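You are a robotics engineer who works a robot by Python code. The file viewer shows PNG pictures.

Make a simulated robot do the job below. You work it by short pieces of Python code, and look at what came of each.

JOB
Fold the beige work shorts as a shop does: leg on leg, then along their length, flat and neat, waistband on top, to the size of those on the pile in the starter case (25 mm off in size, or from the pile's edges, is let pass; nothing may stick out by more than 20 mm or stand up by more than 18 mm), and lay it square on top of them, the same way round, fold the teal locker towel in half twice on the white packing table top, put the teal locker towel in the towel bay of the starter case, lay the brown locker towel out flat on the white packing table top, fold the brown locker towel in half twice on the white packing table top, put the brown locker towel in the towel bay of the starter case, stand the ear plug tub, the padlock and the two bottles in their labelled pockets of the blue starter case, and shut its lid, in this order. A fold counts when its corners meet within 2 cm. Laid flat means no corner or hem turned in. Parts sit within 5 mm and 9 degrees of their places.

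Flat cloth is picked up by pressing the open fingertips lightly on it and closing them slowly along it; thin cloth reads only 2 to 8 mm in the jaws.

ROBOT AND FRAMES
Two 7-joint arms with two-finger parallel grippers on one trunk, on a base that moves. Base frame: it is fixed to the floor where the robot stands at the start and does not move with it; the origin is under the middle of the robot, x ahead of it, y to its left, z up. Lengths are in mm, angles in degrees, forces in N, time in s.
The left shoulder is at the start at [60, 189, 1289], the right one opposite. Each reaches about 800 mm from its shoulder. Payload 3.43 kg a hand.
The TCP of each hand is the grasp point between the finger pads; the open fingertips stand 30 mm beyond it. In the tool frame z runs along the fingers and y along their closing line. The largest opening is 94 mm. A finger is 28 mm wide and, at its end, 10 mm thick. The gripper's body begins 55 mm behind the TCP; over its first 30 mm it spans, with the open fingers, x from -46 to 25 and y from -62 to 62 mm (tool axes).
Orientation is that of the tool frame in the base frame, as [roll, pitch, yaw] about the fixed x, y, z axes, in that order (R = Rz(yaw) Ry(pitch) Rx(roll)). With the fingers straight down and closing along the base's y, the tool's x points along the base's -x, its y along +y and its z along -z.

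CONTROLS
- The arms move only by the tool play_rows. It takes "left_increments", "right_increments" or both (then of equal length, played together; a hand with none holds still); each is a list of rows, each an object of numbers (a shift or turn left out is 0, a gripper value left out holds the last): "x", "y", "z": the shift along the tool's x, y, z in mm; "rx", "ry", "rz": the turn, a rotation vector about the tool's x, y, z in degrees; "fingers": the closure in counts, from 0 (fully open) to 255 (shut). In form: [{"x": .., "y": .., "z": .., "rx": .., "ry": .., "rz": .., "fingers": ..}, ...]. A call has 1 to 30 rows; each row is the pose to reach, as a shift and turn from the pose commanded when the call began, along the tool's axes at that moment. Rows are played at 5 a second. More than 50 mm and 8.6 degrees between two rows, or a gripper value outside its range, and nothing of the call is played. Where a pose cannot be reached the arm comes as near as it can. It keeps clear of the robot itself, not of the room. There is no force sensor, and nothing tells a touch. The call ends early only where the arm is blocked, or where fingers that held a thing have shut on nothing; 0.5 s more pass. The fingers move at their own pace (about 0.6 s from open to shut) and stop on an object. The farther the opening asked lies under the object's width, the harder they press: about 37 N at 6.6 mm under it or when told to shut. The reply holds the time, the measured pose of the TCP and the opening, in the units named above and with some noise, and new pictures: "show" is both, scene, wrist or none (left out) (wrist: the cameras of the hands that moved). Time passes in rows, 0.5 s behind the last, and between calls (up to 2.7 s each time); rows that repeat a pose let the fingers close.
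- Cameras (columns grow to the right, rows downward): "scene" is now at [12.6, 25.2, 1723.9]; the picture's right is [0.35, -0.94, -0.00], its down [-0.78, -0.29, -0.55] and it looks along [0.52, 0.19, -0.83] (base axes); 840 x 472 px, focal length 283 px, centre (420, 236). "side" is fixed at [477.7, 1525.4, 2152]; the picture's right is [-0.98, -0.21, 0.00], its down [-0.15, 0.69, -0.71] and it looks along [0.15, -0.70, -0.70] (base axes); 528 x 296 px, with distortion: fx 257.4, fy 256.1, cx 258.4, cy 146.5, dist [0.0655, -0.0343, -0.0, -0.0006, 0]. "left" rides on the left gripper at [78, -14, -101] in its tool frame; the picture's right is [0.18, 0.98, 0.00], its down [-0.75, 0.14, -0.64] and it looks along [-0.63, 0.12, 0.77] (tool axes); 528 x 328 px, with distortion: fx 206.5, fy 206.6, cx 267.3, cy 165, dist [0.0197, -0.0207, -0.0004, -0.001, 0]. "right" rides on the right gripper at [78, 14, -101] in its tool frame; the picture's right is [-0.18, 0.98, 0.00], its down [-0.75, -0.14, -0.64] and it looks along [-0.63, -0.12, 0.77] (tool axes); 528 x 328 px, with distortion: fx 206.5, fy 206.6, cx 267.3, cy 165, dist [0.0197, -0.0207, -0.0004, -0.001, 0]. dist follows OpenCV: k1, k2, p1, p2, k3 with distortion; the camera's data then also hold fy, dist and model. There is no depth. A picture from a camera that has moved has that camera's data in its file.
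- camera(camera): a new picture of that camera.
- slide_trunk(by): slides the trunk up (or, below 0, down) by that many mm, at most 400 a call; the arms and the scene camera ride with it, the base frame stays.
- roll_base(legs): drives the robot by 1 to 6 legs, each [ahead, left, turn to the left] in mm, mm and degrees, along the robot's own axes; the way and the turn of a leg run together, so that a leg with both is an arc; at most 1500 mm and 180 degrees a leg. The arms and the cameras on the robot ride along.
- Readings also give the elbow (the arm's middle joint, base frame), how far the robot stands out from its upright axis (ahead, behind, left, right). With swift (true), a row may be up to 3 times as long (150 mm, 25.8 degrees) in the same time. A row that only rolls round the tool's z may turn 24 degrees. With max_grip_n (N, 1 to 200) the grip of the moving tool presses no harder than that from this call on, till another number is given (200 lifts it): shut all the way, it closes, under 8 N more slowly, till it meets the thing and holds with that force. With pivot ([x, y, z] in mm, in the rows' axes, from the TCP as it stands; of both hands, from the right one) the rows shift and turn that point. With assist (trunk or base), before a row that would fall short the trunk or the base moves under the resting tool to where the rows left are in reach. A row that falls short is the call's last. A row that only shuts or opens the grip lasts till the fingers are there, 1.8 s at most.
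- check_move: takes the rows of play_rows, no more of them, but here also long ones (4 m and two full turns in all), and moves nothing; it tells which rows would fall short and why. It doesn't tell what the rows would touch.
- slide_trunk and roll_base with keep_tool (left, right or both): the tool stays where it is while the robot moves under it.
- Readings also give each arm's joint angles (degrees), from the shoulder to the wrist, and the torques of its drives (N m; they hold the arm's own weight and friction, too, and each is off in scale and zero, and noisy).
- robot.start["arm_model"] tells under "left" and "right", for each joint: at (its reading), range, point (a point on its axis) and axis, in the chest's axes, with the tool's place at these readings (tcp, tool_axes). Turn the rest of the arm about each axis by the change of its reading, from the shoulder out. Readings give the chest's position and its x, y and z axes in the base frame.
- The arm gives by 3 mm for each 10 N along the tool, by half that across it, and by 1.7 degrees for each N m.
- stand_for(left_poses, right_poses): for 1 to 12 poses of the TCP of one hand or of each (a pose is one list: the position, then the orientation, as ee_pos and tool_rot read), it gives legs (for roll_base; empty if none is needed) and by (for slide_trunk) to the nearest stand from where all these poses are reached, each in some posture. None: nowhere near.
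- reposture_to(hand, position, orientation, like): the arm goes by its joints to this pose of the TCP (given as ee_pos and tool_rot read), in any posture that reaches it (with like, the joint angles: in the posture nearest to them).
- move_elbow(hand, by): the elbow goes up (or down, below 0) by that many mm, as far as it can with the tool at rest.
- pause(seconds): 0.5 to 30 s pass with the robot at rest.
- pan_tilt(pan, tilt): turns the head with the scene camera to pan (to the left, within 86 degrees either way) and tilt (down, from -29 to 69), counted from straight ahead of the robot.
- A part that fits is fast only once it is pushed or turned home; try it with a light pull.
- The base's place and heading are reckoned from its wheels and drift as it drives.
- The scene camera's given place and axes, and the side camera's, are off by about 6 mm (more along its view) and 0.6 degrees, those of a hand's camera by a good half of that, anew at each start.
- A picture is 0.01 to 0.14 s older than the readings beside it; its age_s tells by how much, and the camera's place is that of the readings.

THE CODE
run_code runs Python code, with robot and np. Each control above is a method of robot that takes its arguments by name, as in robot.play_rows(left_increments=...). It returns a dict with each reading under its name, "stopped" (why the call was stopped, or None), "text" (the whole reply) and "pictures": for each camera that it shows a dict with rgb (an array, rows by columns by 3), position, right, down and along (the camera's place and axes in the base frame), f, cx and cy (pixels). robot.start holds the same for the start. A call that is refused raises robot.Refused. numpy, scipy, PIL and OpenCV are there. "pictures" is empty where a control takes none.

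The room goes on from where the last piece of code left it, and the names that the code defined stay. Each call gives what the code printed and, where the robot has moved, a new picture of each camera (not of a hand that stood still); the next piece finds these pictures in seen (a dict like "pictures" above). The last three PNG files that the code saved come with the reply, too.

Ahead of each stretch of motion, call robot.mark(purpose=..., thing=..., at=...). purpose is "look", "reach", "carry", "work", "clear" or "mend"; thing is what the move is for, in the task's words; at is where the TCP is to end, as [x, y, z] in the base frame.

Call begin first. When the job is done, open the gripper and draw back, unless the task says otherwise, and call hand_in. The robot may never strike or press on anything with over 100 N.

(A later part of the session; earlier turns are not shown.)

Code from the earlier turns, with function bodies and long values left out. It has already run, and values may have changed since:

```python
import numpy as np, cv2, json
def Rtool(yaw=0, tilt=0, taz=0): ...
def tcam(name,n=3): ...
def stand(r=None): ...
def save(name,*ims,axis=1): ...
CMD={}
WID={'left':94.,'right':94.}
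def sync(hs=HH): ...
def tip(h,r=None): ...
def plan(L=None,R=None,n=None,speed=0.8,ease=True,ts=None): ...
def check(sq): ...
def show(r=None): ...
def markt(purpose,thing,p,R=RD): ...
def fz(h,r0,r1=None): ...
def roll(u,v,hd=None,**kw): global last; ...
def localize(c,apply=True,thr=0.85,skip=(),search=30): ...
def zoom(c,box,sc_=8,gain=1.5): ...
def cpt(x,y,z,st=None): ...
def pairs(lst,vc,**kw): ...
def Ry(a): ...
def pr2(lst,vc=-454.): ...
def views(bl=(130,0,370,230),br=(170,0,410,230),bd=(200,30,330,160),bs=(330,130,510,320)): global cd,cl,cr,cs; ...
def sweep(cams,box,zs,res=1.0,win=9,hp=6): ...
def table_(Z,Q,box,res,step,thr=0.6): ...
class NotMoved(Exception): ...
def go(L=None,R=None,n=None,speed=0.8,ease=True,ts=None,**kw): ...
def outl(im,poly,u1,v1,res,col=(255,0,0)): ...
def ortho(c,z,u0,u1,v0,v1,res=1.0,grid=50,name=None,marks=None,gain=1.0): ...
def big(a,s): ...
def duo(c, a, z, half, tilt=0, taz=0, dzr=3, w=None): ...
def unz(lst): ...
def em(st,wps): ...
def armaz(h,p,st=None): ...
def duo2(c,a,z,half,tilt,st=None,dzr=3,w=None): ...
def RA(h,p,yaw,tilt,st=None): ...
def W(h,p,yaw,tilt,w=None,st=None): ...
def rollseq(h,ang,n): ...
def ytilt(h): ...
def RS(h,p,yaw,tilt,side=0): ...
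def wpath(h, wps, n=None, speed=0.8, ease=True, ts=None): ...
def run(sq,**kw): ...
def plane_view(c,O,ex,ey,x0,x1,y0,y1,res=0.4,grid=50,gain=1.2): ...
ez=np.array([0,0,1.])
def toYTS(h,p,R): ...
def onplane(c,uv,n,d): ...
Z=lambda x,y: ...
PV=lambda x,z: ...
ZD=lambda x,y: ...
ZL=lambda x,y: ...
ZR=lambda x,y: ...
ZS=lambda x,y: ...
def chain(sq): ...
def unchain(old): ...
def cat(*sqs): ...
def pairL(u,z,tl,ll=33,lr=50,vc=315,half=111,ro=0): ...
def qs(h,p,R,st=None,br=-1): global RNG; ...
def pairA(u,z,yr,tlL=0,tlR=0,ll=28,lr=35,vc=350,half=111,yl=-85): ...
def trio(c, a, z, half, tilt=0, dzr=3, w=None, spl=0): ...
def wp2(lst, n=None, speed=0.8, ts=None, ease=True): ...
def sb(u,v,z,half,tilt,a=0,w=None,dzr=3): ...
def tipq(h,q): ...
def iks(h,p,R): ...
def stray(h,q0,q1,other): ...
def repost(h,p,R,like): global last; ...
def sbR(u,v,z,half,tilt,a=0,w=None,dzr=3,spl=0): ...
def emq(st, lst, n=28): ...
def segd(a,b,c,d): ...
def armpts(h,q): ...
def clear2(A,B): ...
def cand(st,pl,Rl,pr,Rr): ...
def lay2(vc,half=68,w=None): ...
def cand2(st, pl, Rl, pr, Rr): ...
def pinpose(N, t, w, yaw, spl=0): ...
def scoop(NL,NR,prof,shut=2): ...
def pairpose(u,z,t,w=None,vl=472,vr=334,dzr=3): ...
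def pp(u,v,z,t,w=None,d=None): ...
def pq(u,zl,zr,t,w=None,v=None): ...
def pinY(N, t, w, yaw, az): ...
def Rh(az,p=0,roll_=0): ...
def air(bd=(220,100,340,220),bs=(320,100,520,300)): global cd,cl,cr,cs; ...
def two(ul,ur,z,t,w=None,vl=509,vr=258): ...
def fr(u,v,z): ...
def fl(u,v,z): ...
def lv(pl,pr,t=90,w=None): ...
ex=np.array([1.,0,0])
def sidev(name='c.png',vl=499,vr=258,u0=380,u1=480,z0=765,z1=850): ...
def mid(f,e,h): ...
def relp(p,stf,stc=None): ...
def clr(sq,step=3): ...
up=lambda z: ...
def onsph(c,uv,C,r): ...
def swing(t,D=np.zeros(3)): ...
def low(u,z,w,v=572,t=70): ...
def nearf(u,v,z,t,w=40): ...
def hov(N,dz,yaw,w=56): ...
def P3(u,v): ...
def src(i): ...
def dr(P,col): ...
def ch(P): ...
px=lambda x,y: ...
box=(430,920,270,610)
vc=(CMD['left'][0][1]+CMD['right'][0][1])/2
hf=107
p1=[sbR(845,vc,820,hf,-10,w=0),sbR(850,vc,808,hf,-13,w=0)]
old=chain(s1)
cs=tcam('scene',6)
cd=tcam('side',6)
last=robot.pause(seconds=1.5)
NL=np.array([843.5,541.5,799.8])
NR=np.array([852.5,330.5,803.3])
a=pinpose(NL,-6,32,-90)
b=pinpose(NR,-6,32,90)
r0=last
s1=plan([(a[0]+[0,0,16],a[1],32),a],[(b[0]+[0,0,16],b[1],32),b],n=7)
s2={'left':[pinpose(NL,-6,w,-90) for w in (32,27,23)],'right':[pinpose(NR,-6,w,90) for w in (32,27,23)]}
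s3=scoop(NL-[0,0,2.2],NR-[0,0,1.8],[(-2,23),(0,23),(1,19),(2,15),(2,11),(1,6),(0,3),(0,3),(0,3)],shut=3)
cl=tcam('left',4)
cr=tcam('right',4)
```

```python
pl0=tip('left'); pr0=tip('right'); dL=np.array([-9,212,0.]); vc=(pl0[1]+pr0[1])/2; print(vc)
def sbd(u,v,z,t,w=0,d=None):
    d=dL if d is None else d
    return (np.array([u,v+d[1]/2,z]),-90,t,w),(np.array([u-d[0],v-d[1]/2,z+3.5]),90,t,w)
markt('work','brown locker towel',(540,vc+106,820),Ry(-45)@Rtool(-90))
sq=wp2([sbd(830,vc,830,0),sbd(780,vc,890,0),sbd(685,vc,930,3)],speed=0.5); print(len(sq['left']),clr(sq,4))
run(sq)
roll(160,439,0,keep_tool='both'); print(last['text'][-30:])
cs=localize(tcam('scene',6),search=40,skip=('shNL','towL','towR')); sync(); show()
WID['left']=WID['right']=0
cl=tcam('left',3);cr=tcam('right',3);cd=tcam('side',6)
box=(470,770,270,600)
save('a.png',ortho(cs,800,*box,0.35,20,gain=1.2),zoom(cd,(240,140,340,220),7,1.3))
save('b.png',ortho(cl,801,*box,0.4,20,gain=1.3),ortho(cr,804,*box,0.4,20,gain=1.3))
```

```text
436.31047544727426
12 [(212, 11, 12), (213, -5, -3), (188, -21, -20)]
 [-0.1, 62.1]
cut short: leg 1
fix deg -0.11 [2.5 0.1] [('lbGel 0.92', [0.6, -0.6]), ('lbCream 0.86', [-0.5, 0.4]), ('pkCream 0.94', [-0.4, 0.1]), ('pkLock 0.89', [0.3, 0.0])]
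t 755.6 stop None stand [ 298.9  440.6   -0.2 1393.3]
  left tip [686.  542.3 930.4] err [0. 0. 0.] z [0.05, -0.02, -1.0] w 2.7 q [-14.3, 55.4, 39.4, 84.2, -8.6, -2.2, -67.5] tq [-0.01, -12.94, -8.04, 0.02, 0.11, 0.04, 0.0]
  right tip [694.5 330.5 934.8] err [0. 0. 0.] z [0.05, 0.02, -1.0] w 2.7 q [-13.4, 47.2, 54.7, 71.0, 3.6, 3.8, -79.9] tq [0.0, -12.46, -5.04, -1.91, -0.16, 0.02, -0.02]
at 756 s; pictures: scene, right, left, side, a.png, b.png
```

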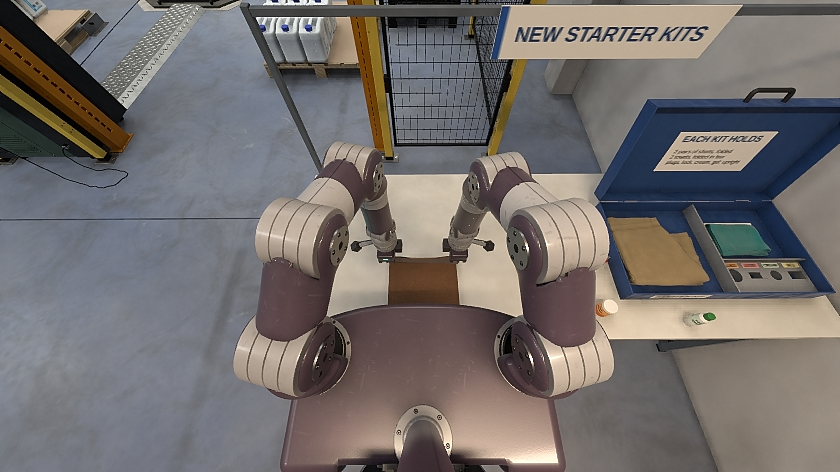

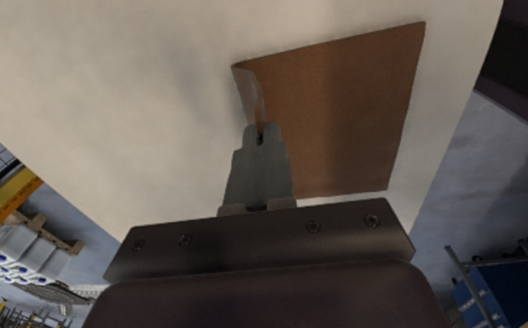

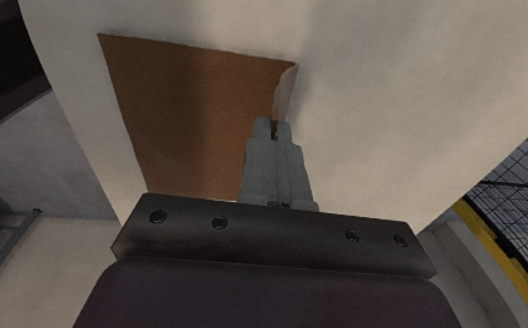

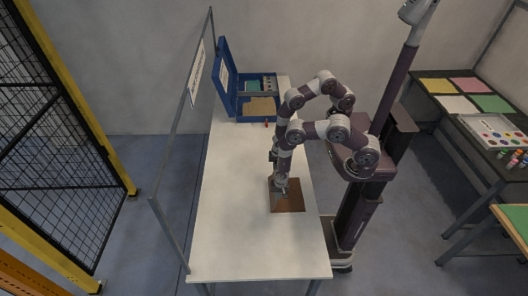

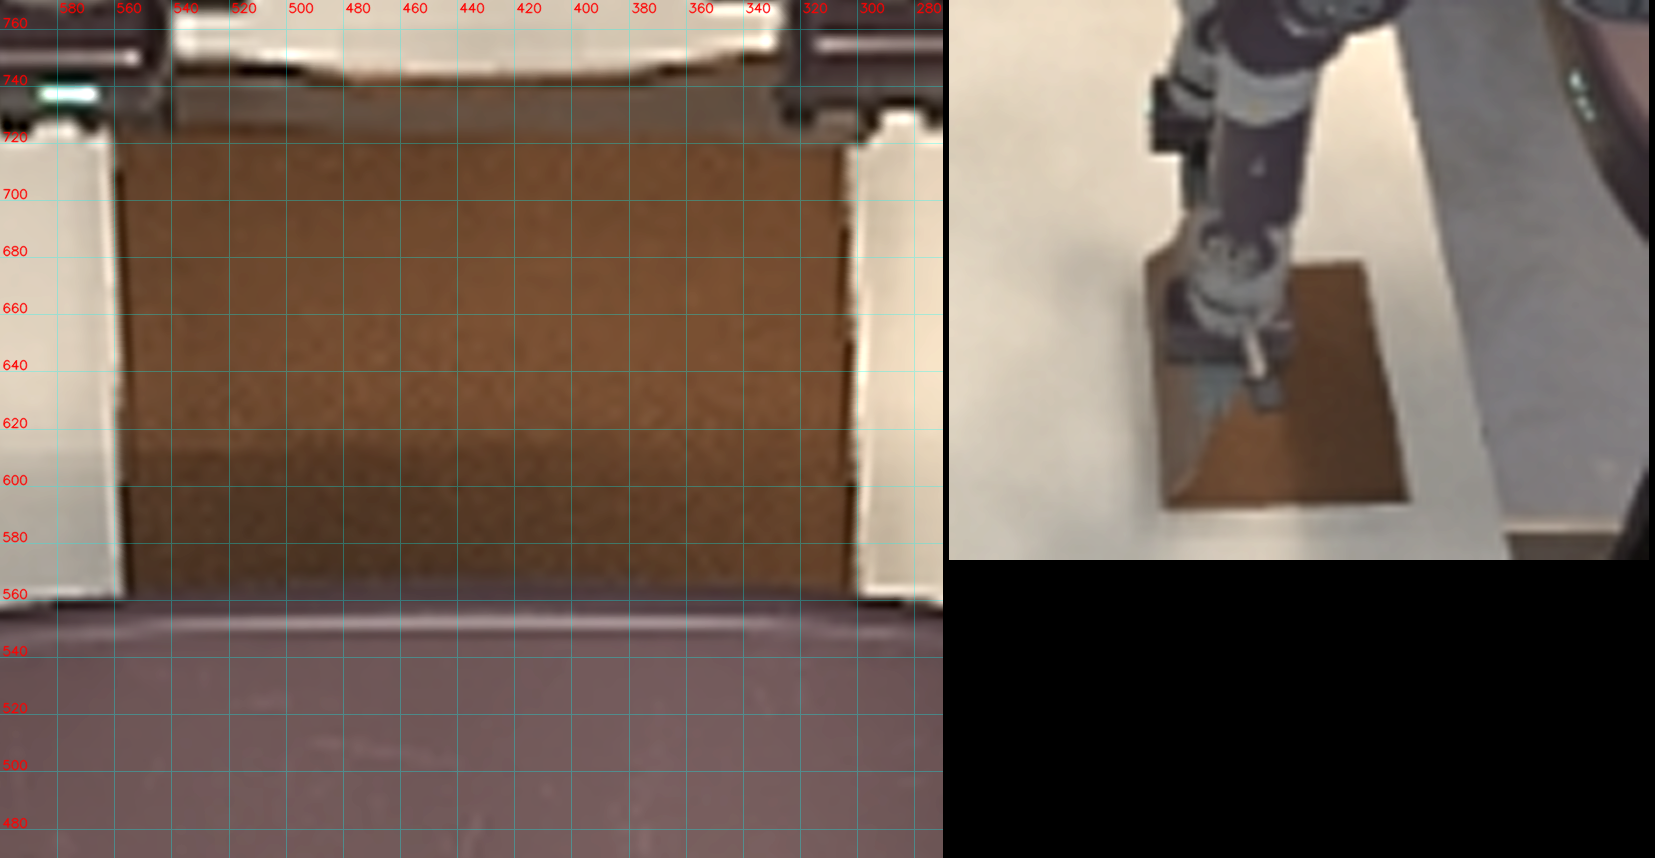

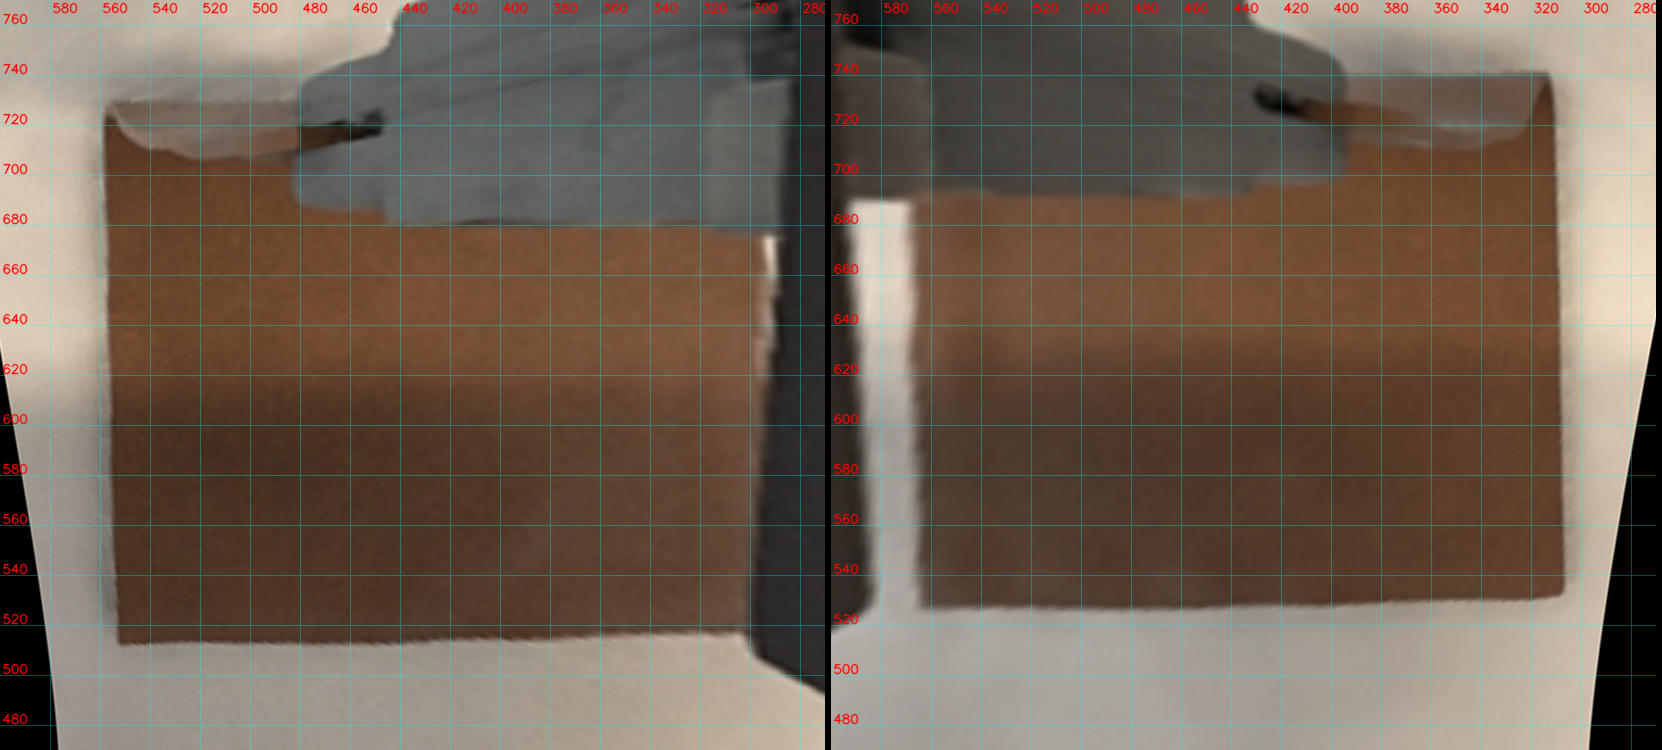

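```python
sq=wp2([sbd(668,vc-1,922,28)],speed=0.5); print(len(sq['left']),clr(sq,2))
run(sq)
roll(150,439,0,keep_tool='both'); print(last['text'][-30:])
cs=localize(tcam('scene',6),search=40,skip=('shNL','towL','towR')); sync(); show()
WID['left']=WID['right']=0
cl=tcam('left',3);cr=tcam('right',3);cd=tcam('side',6)
box=(470,770,270,600)
save('a.png',ortho(cs,800,*box,0.35,20,gain=1.2),zoom(cd,(240,140,340,220),7,1.3))
save('b.png',ortho(cl,799,*box,0.4,20,gain=1.3),ortho(cr,802,*box,0.4,20,gain=1.3))
```

```text
8 [(222, -11, -5), (230, -26, -20), (238, -39, -33), (243, -47, -41)]
]
head pan, tilt: [-0.1, 62.1]
fix deg 0.02 [ 4.2 -0.8] [('pkCream 0.96', [-0.0, -0.0]), ('pkLock 0.89', [0.0, 0.0])]
t 761.3 stop None stand [ 148.1  439.1   -0.2 1389.9]
  left tip [669.8 538.2 921. ] err [0. 0. 0.] z [0.45, -0.13, -0.88] w 2.7 q [-8.8, 64.0, 37.1, 72.3, -9.7, -21.5, -71.2] tq [-0.38, -14.59, -9.32, -0.79, 0.15, -0.53, -0.01]
  right tip [677.7 326.5 924.7] err [0. 0. 0.] z [0.46, 0.11, -0.88] w 2.7 q [-8.6, 55.2, 57.4, 53.3, -9.2, -14.3, -71.5] tq [-0.57, -14.18, -5.89, -3.4, -0.03, -0.5, -0.08]
at 762 s; pictures: scene, right, left, side, a.png, b.png
```

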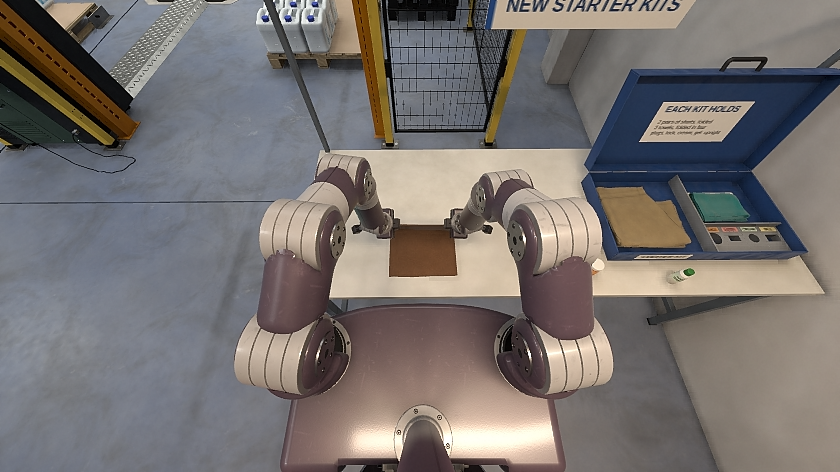

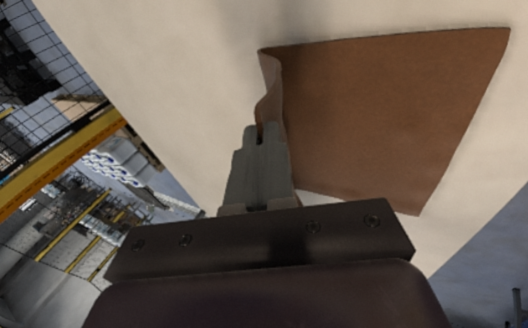

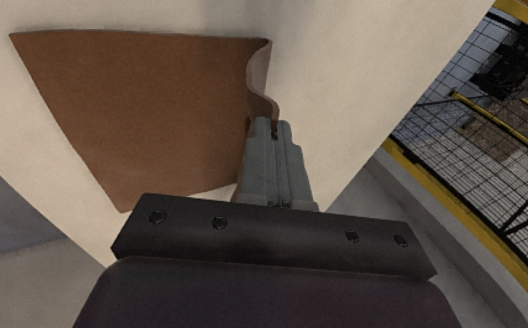

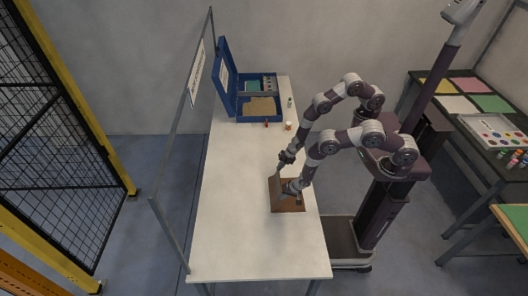

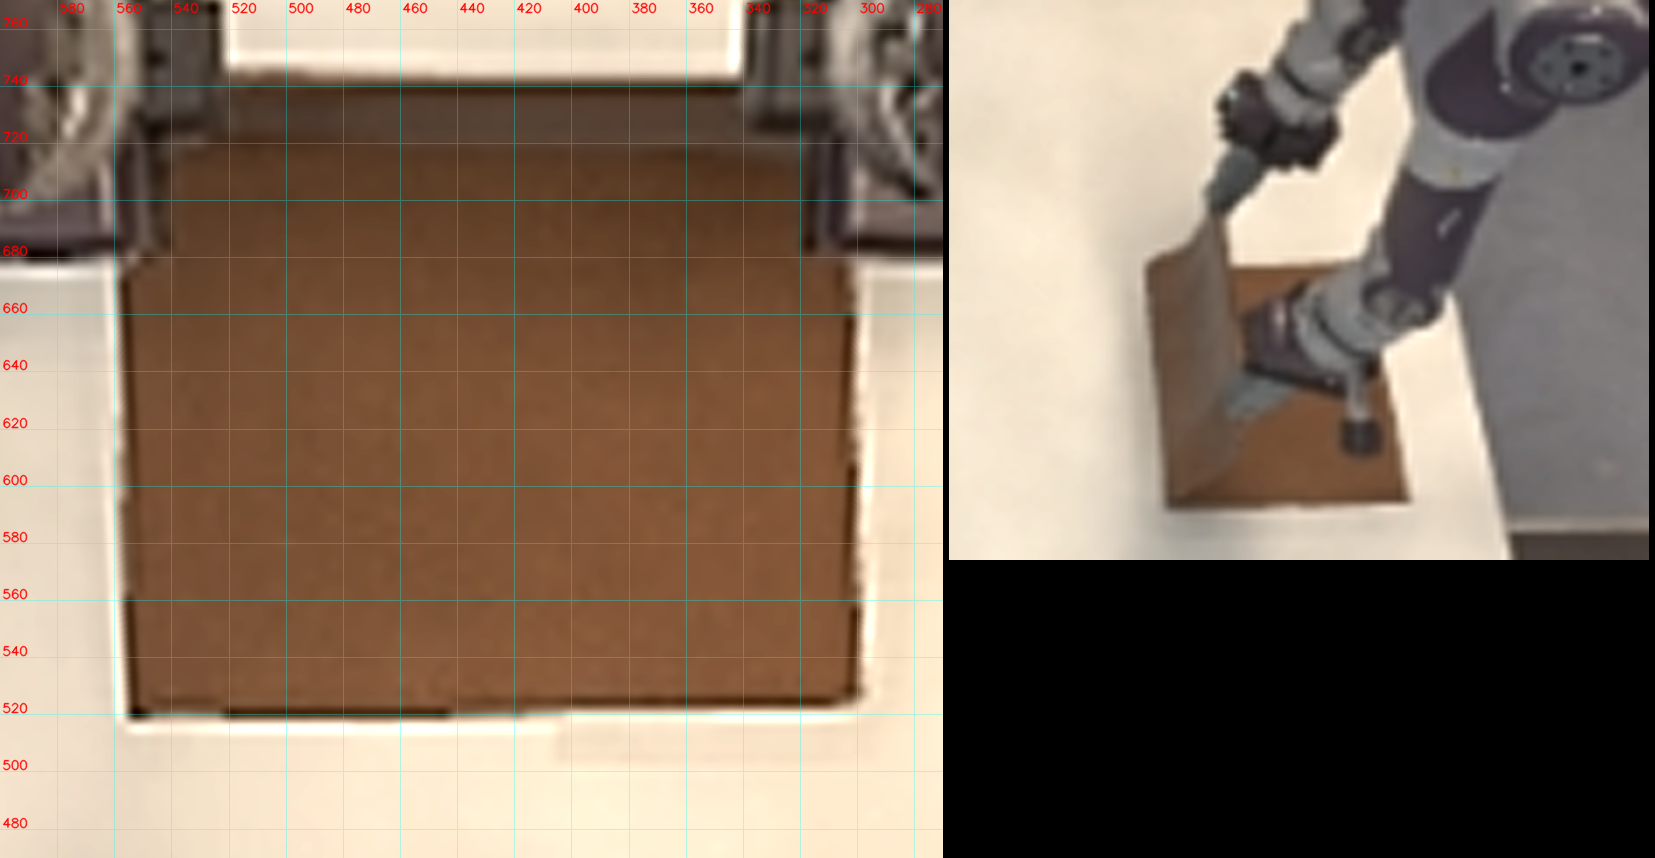

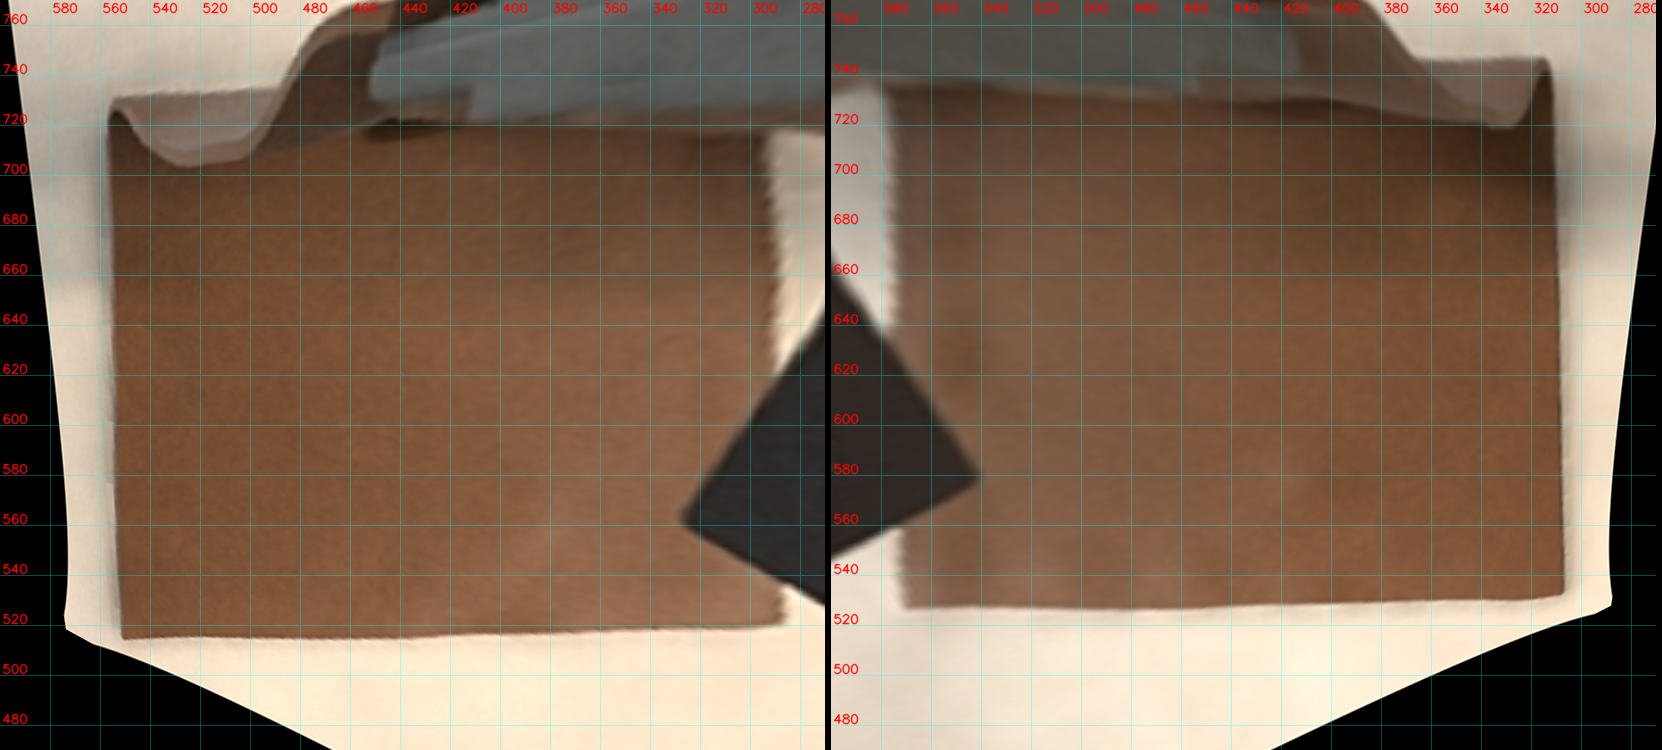

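```python
path=[pp(628,431,884,36,0,np.array([-11,211,0])),pp(588,430,848,42,0,np.array([-14,210,0])),pp(557,429.5,827,45,0,np.array([-16,210,0]))]
sq=plan(*unz(path),speed=0.45); print(len(sq['left']),clr(sq,3))
run(sq); show()
cl=tcam('left',4);cr=tcam('right',4);cs=tcam('scene',4)
save('a.png',zoom(cl,(170,30,370,200),4.5,1.5),zoom(cr,(165,30,365,200),4.5,1.6))
save('b.png',ortho(cl,796,490,610,490,590,0.15,10,gain=1.4),ortho(cr,799,490,610,280,380,0.15,10,gain=1.4))
save('c.png',ortho(cs,803,470,770,270,600,0.35,20,gain=1.2)); print(cl['position'],cr['position'])
```

```text
10 [(224, -32, -25), (209, -50, -44), (176, -62, -56), (176, -63, -56)]
t 764.3 stop None stand [ 148.2  439.1   -0.2 1390.1]
  left tip [548.3 534.4 827.6] err [-0.7 -0.1  0.6] z [0.71, -0.0, -0.71] w 2.7 q [-27.6, 86.0, 49.8, 61.9, 22.0, -61.1, -80.6] tq [-0.15, -10.96, -4.18, 1.08, 0.07, -0.75, -0.04]
  right tip [563.7 324.6 830.8] err [-1.3  0.1  0.8] z [0.71, -0.0, -0.71] w 2.7 q [-22.7, 78.5, 68.4, 42.5, 20.0, -53.7, -85.8] tq [-0.77, -10.07, -2.44, -1.44, -0.16, -0.82, 0.01]
[443.9 611.2 911.1] [459.9 247.9 912.9]
at 764 s; pictures: scene, right, left, side, a.png, b.png, c.png
```

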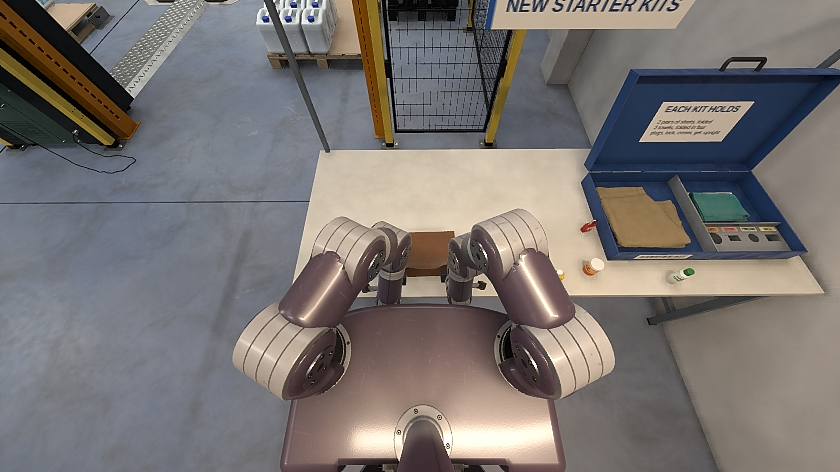

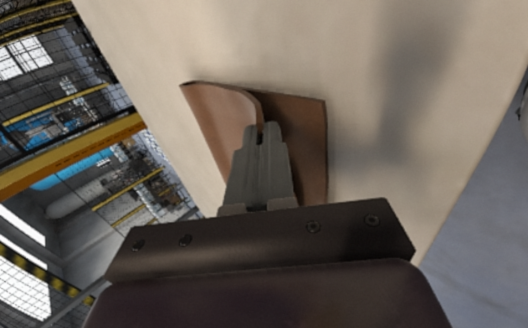

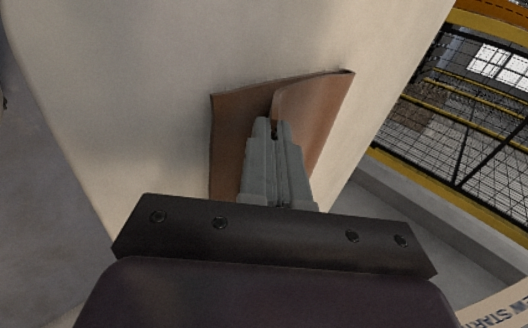

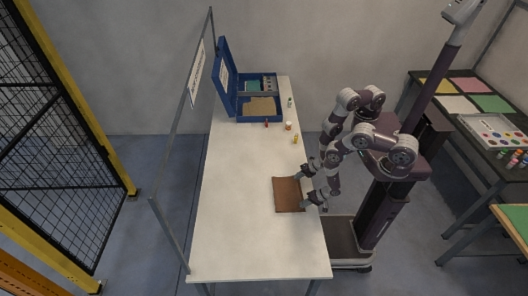

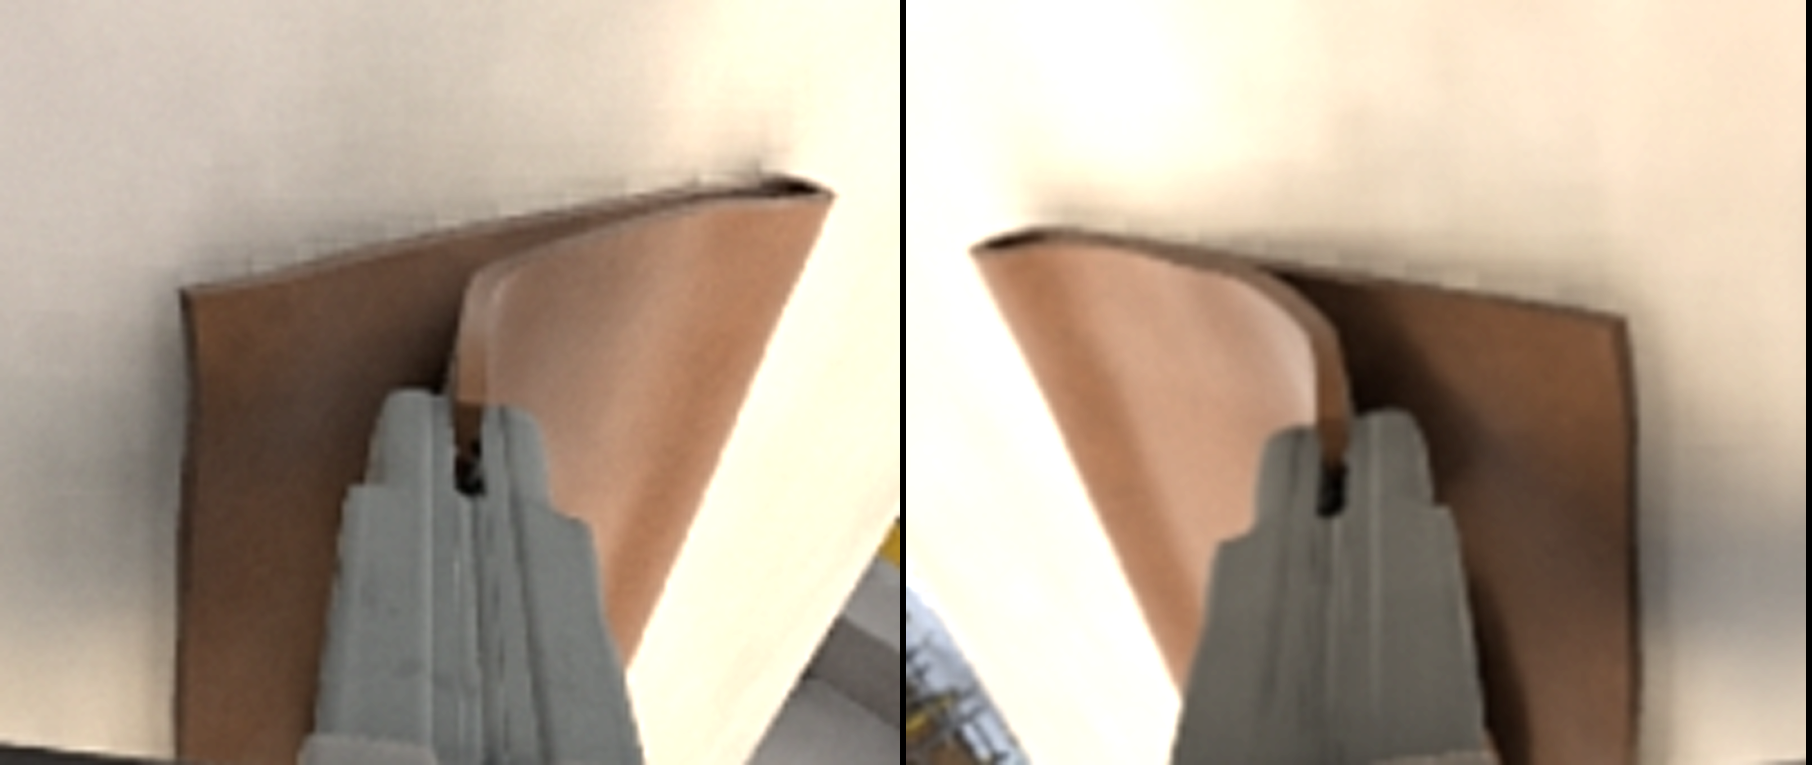

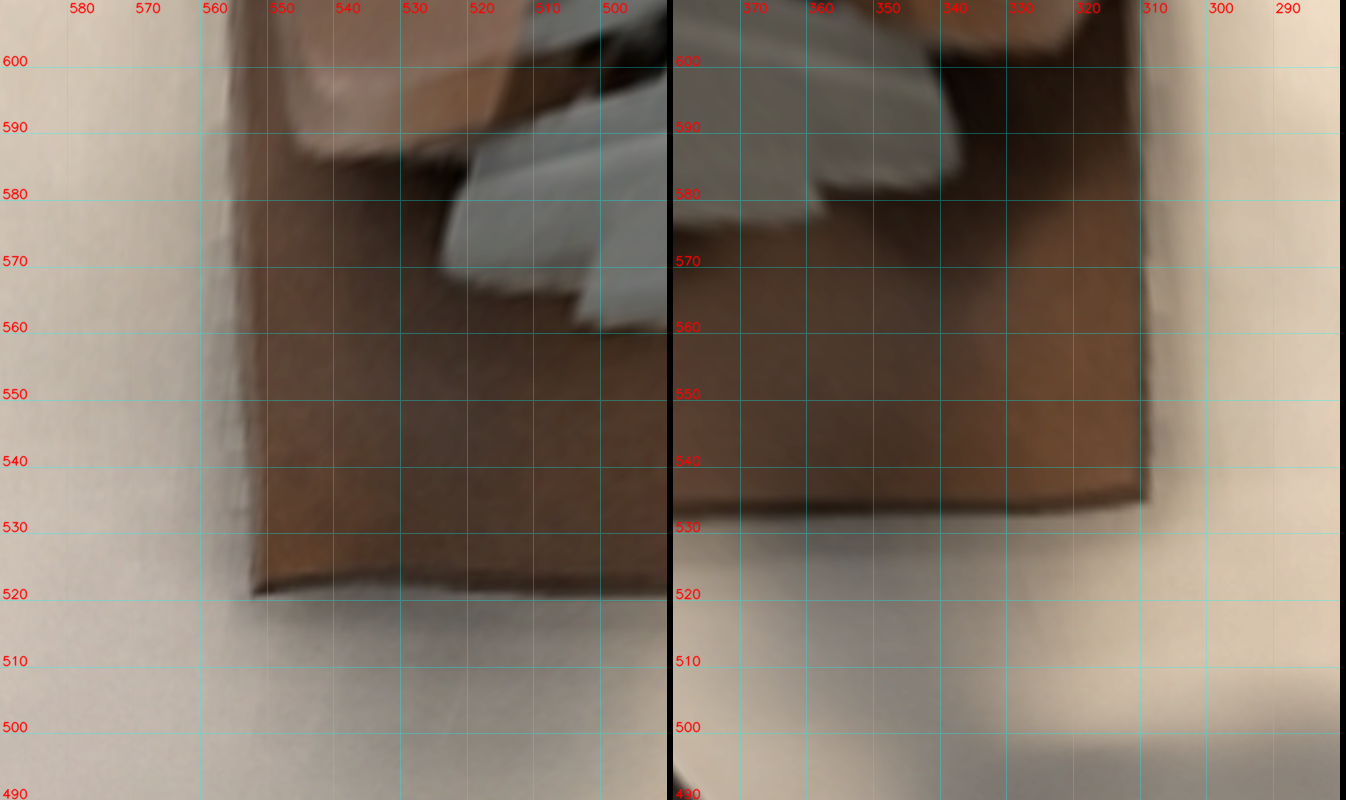

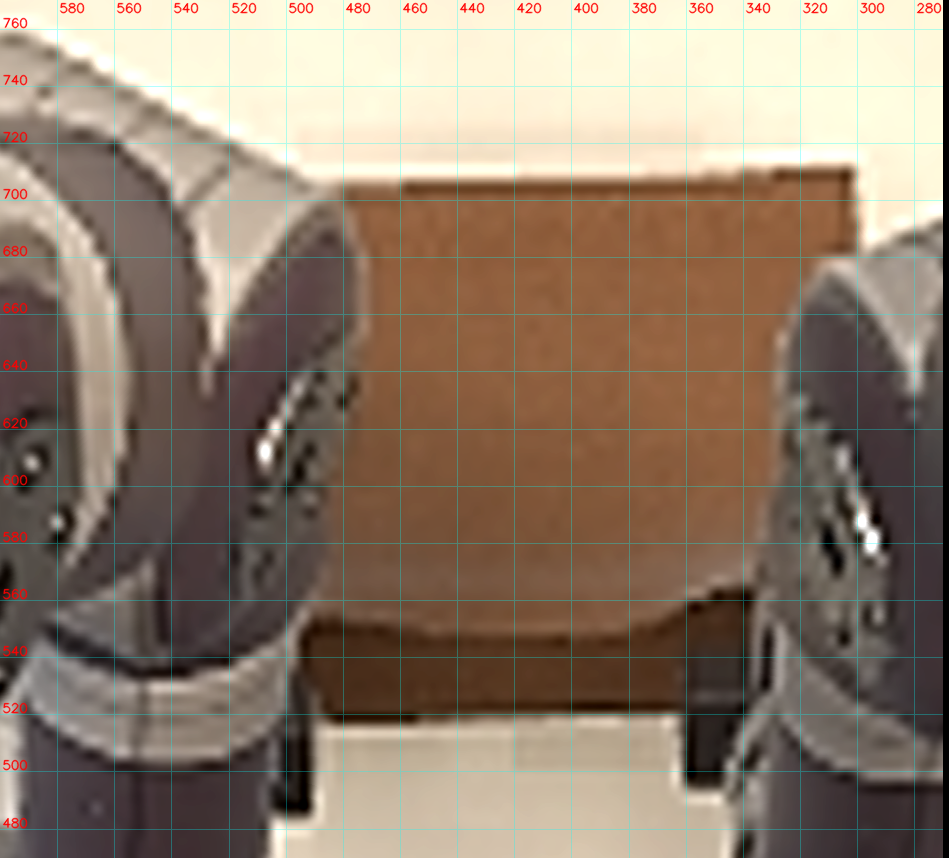

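```python
cl=tcam('left',6);cr=tcam('right',6)
save('a.png',plane_view(cl,np.array([0,552.5,0.]),ex,ez,500,730,785,860,0.14,10,1.5),plane_view(cr,np.array([0,307.5,0.]),ex,ez,510,740,785,860,0.14,10,1.6),axis=0)
```

```text
at 764 s; pictures: a.png
```

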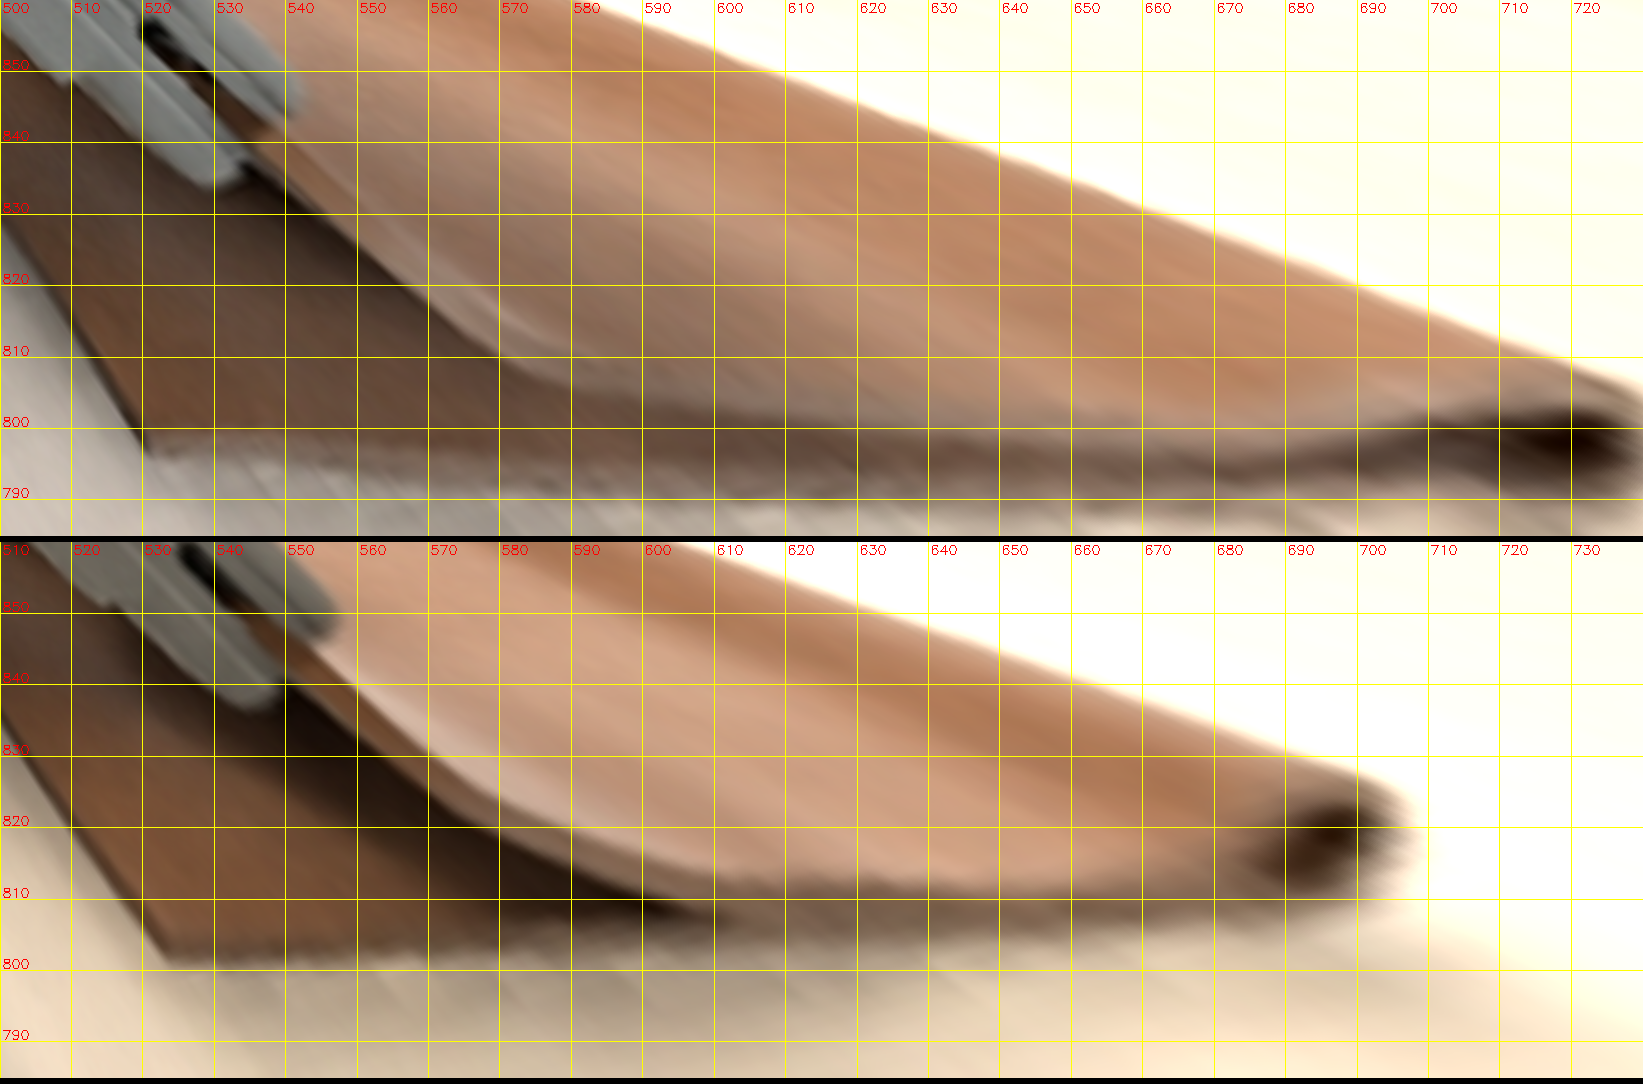

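```python
path=[pp(547,430.5,826,45,0,np.array([-14.5,211,0])),pp(542.5,431,820,45,0,np.array([-14,211,0]))]
go(*unz(path),n=6); show()
cl=tcam('left',6);cr=tcam('right',6);cs=tcam('scene',4)
save('a.png',plane_view(cl,np.array([0,554.,0.]),ex,ez,490,720,785,860,0.14,10,1.5),plane_view(cr,np.array([0,306.5,0.]),ex,ez,500,730,785,860,0.14,10,1.6),axis=0)
save('c.png',ortho(cs,803,470,770,270,600,0.35,20,gain=1.2))
```

```text
t 766.0 stop None stand [ 148.2  439.1   -0.2 1390.1]
  left tip [535.3 536.2 820. ] err [-0.2 -0.3  0. ] z [0.7, 0.0, -0.71] w 2.7 q [-29.1, 88.0, 50.2, 61.0, 23.0, -62.2, -79.5] tq [-0.65, -10.0, -4.04, 0.33, 0.17, -0.76, 0.02]
  right tip [548.7 326.1 823.3] err [-0.8  0.6  0.3] z [0.71, -0.0, -0.71] w 2.7 q [-24.8, 80.5, 68.7, 41.9, 21.4, -55.2, -84.6] tq [-0.86, -10.69, -2.35, -1.49, -0.04, -0.86, 0.05]
at 766 s; pictures: scene, right, left, side, a.png, c.png
```

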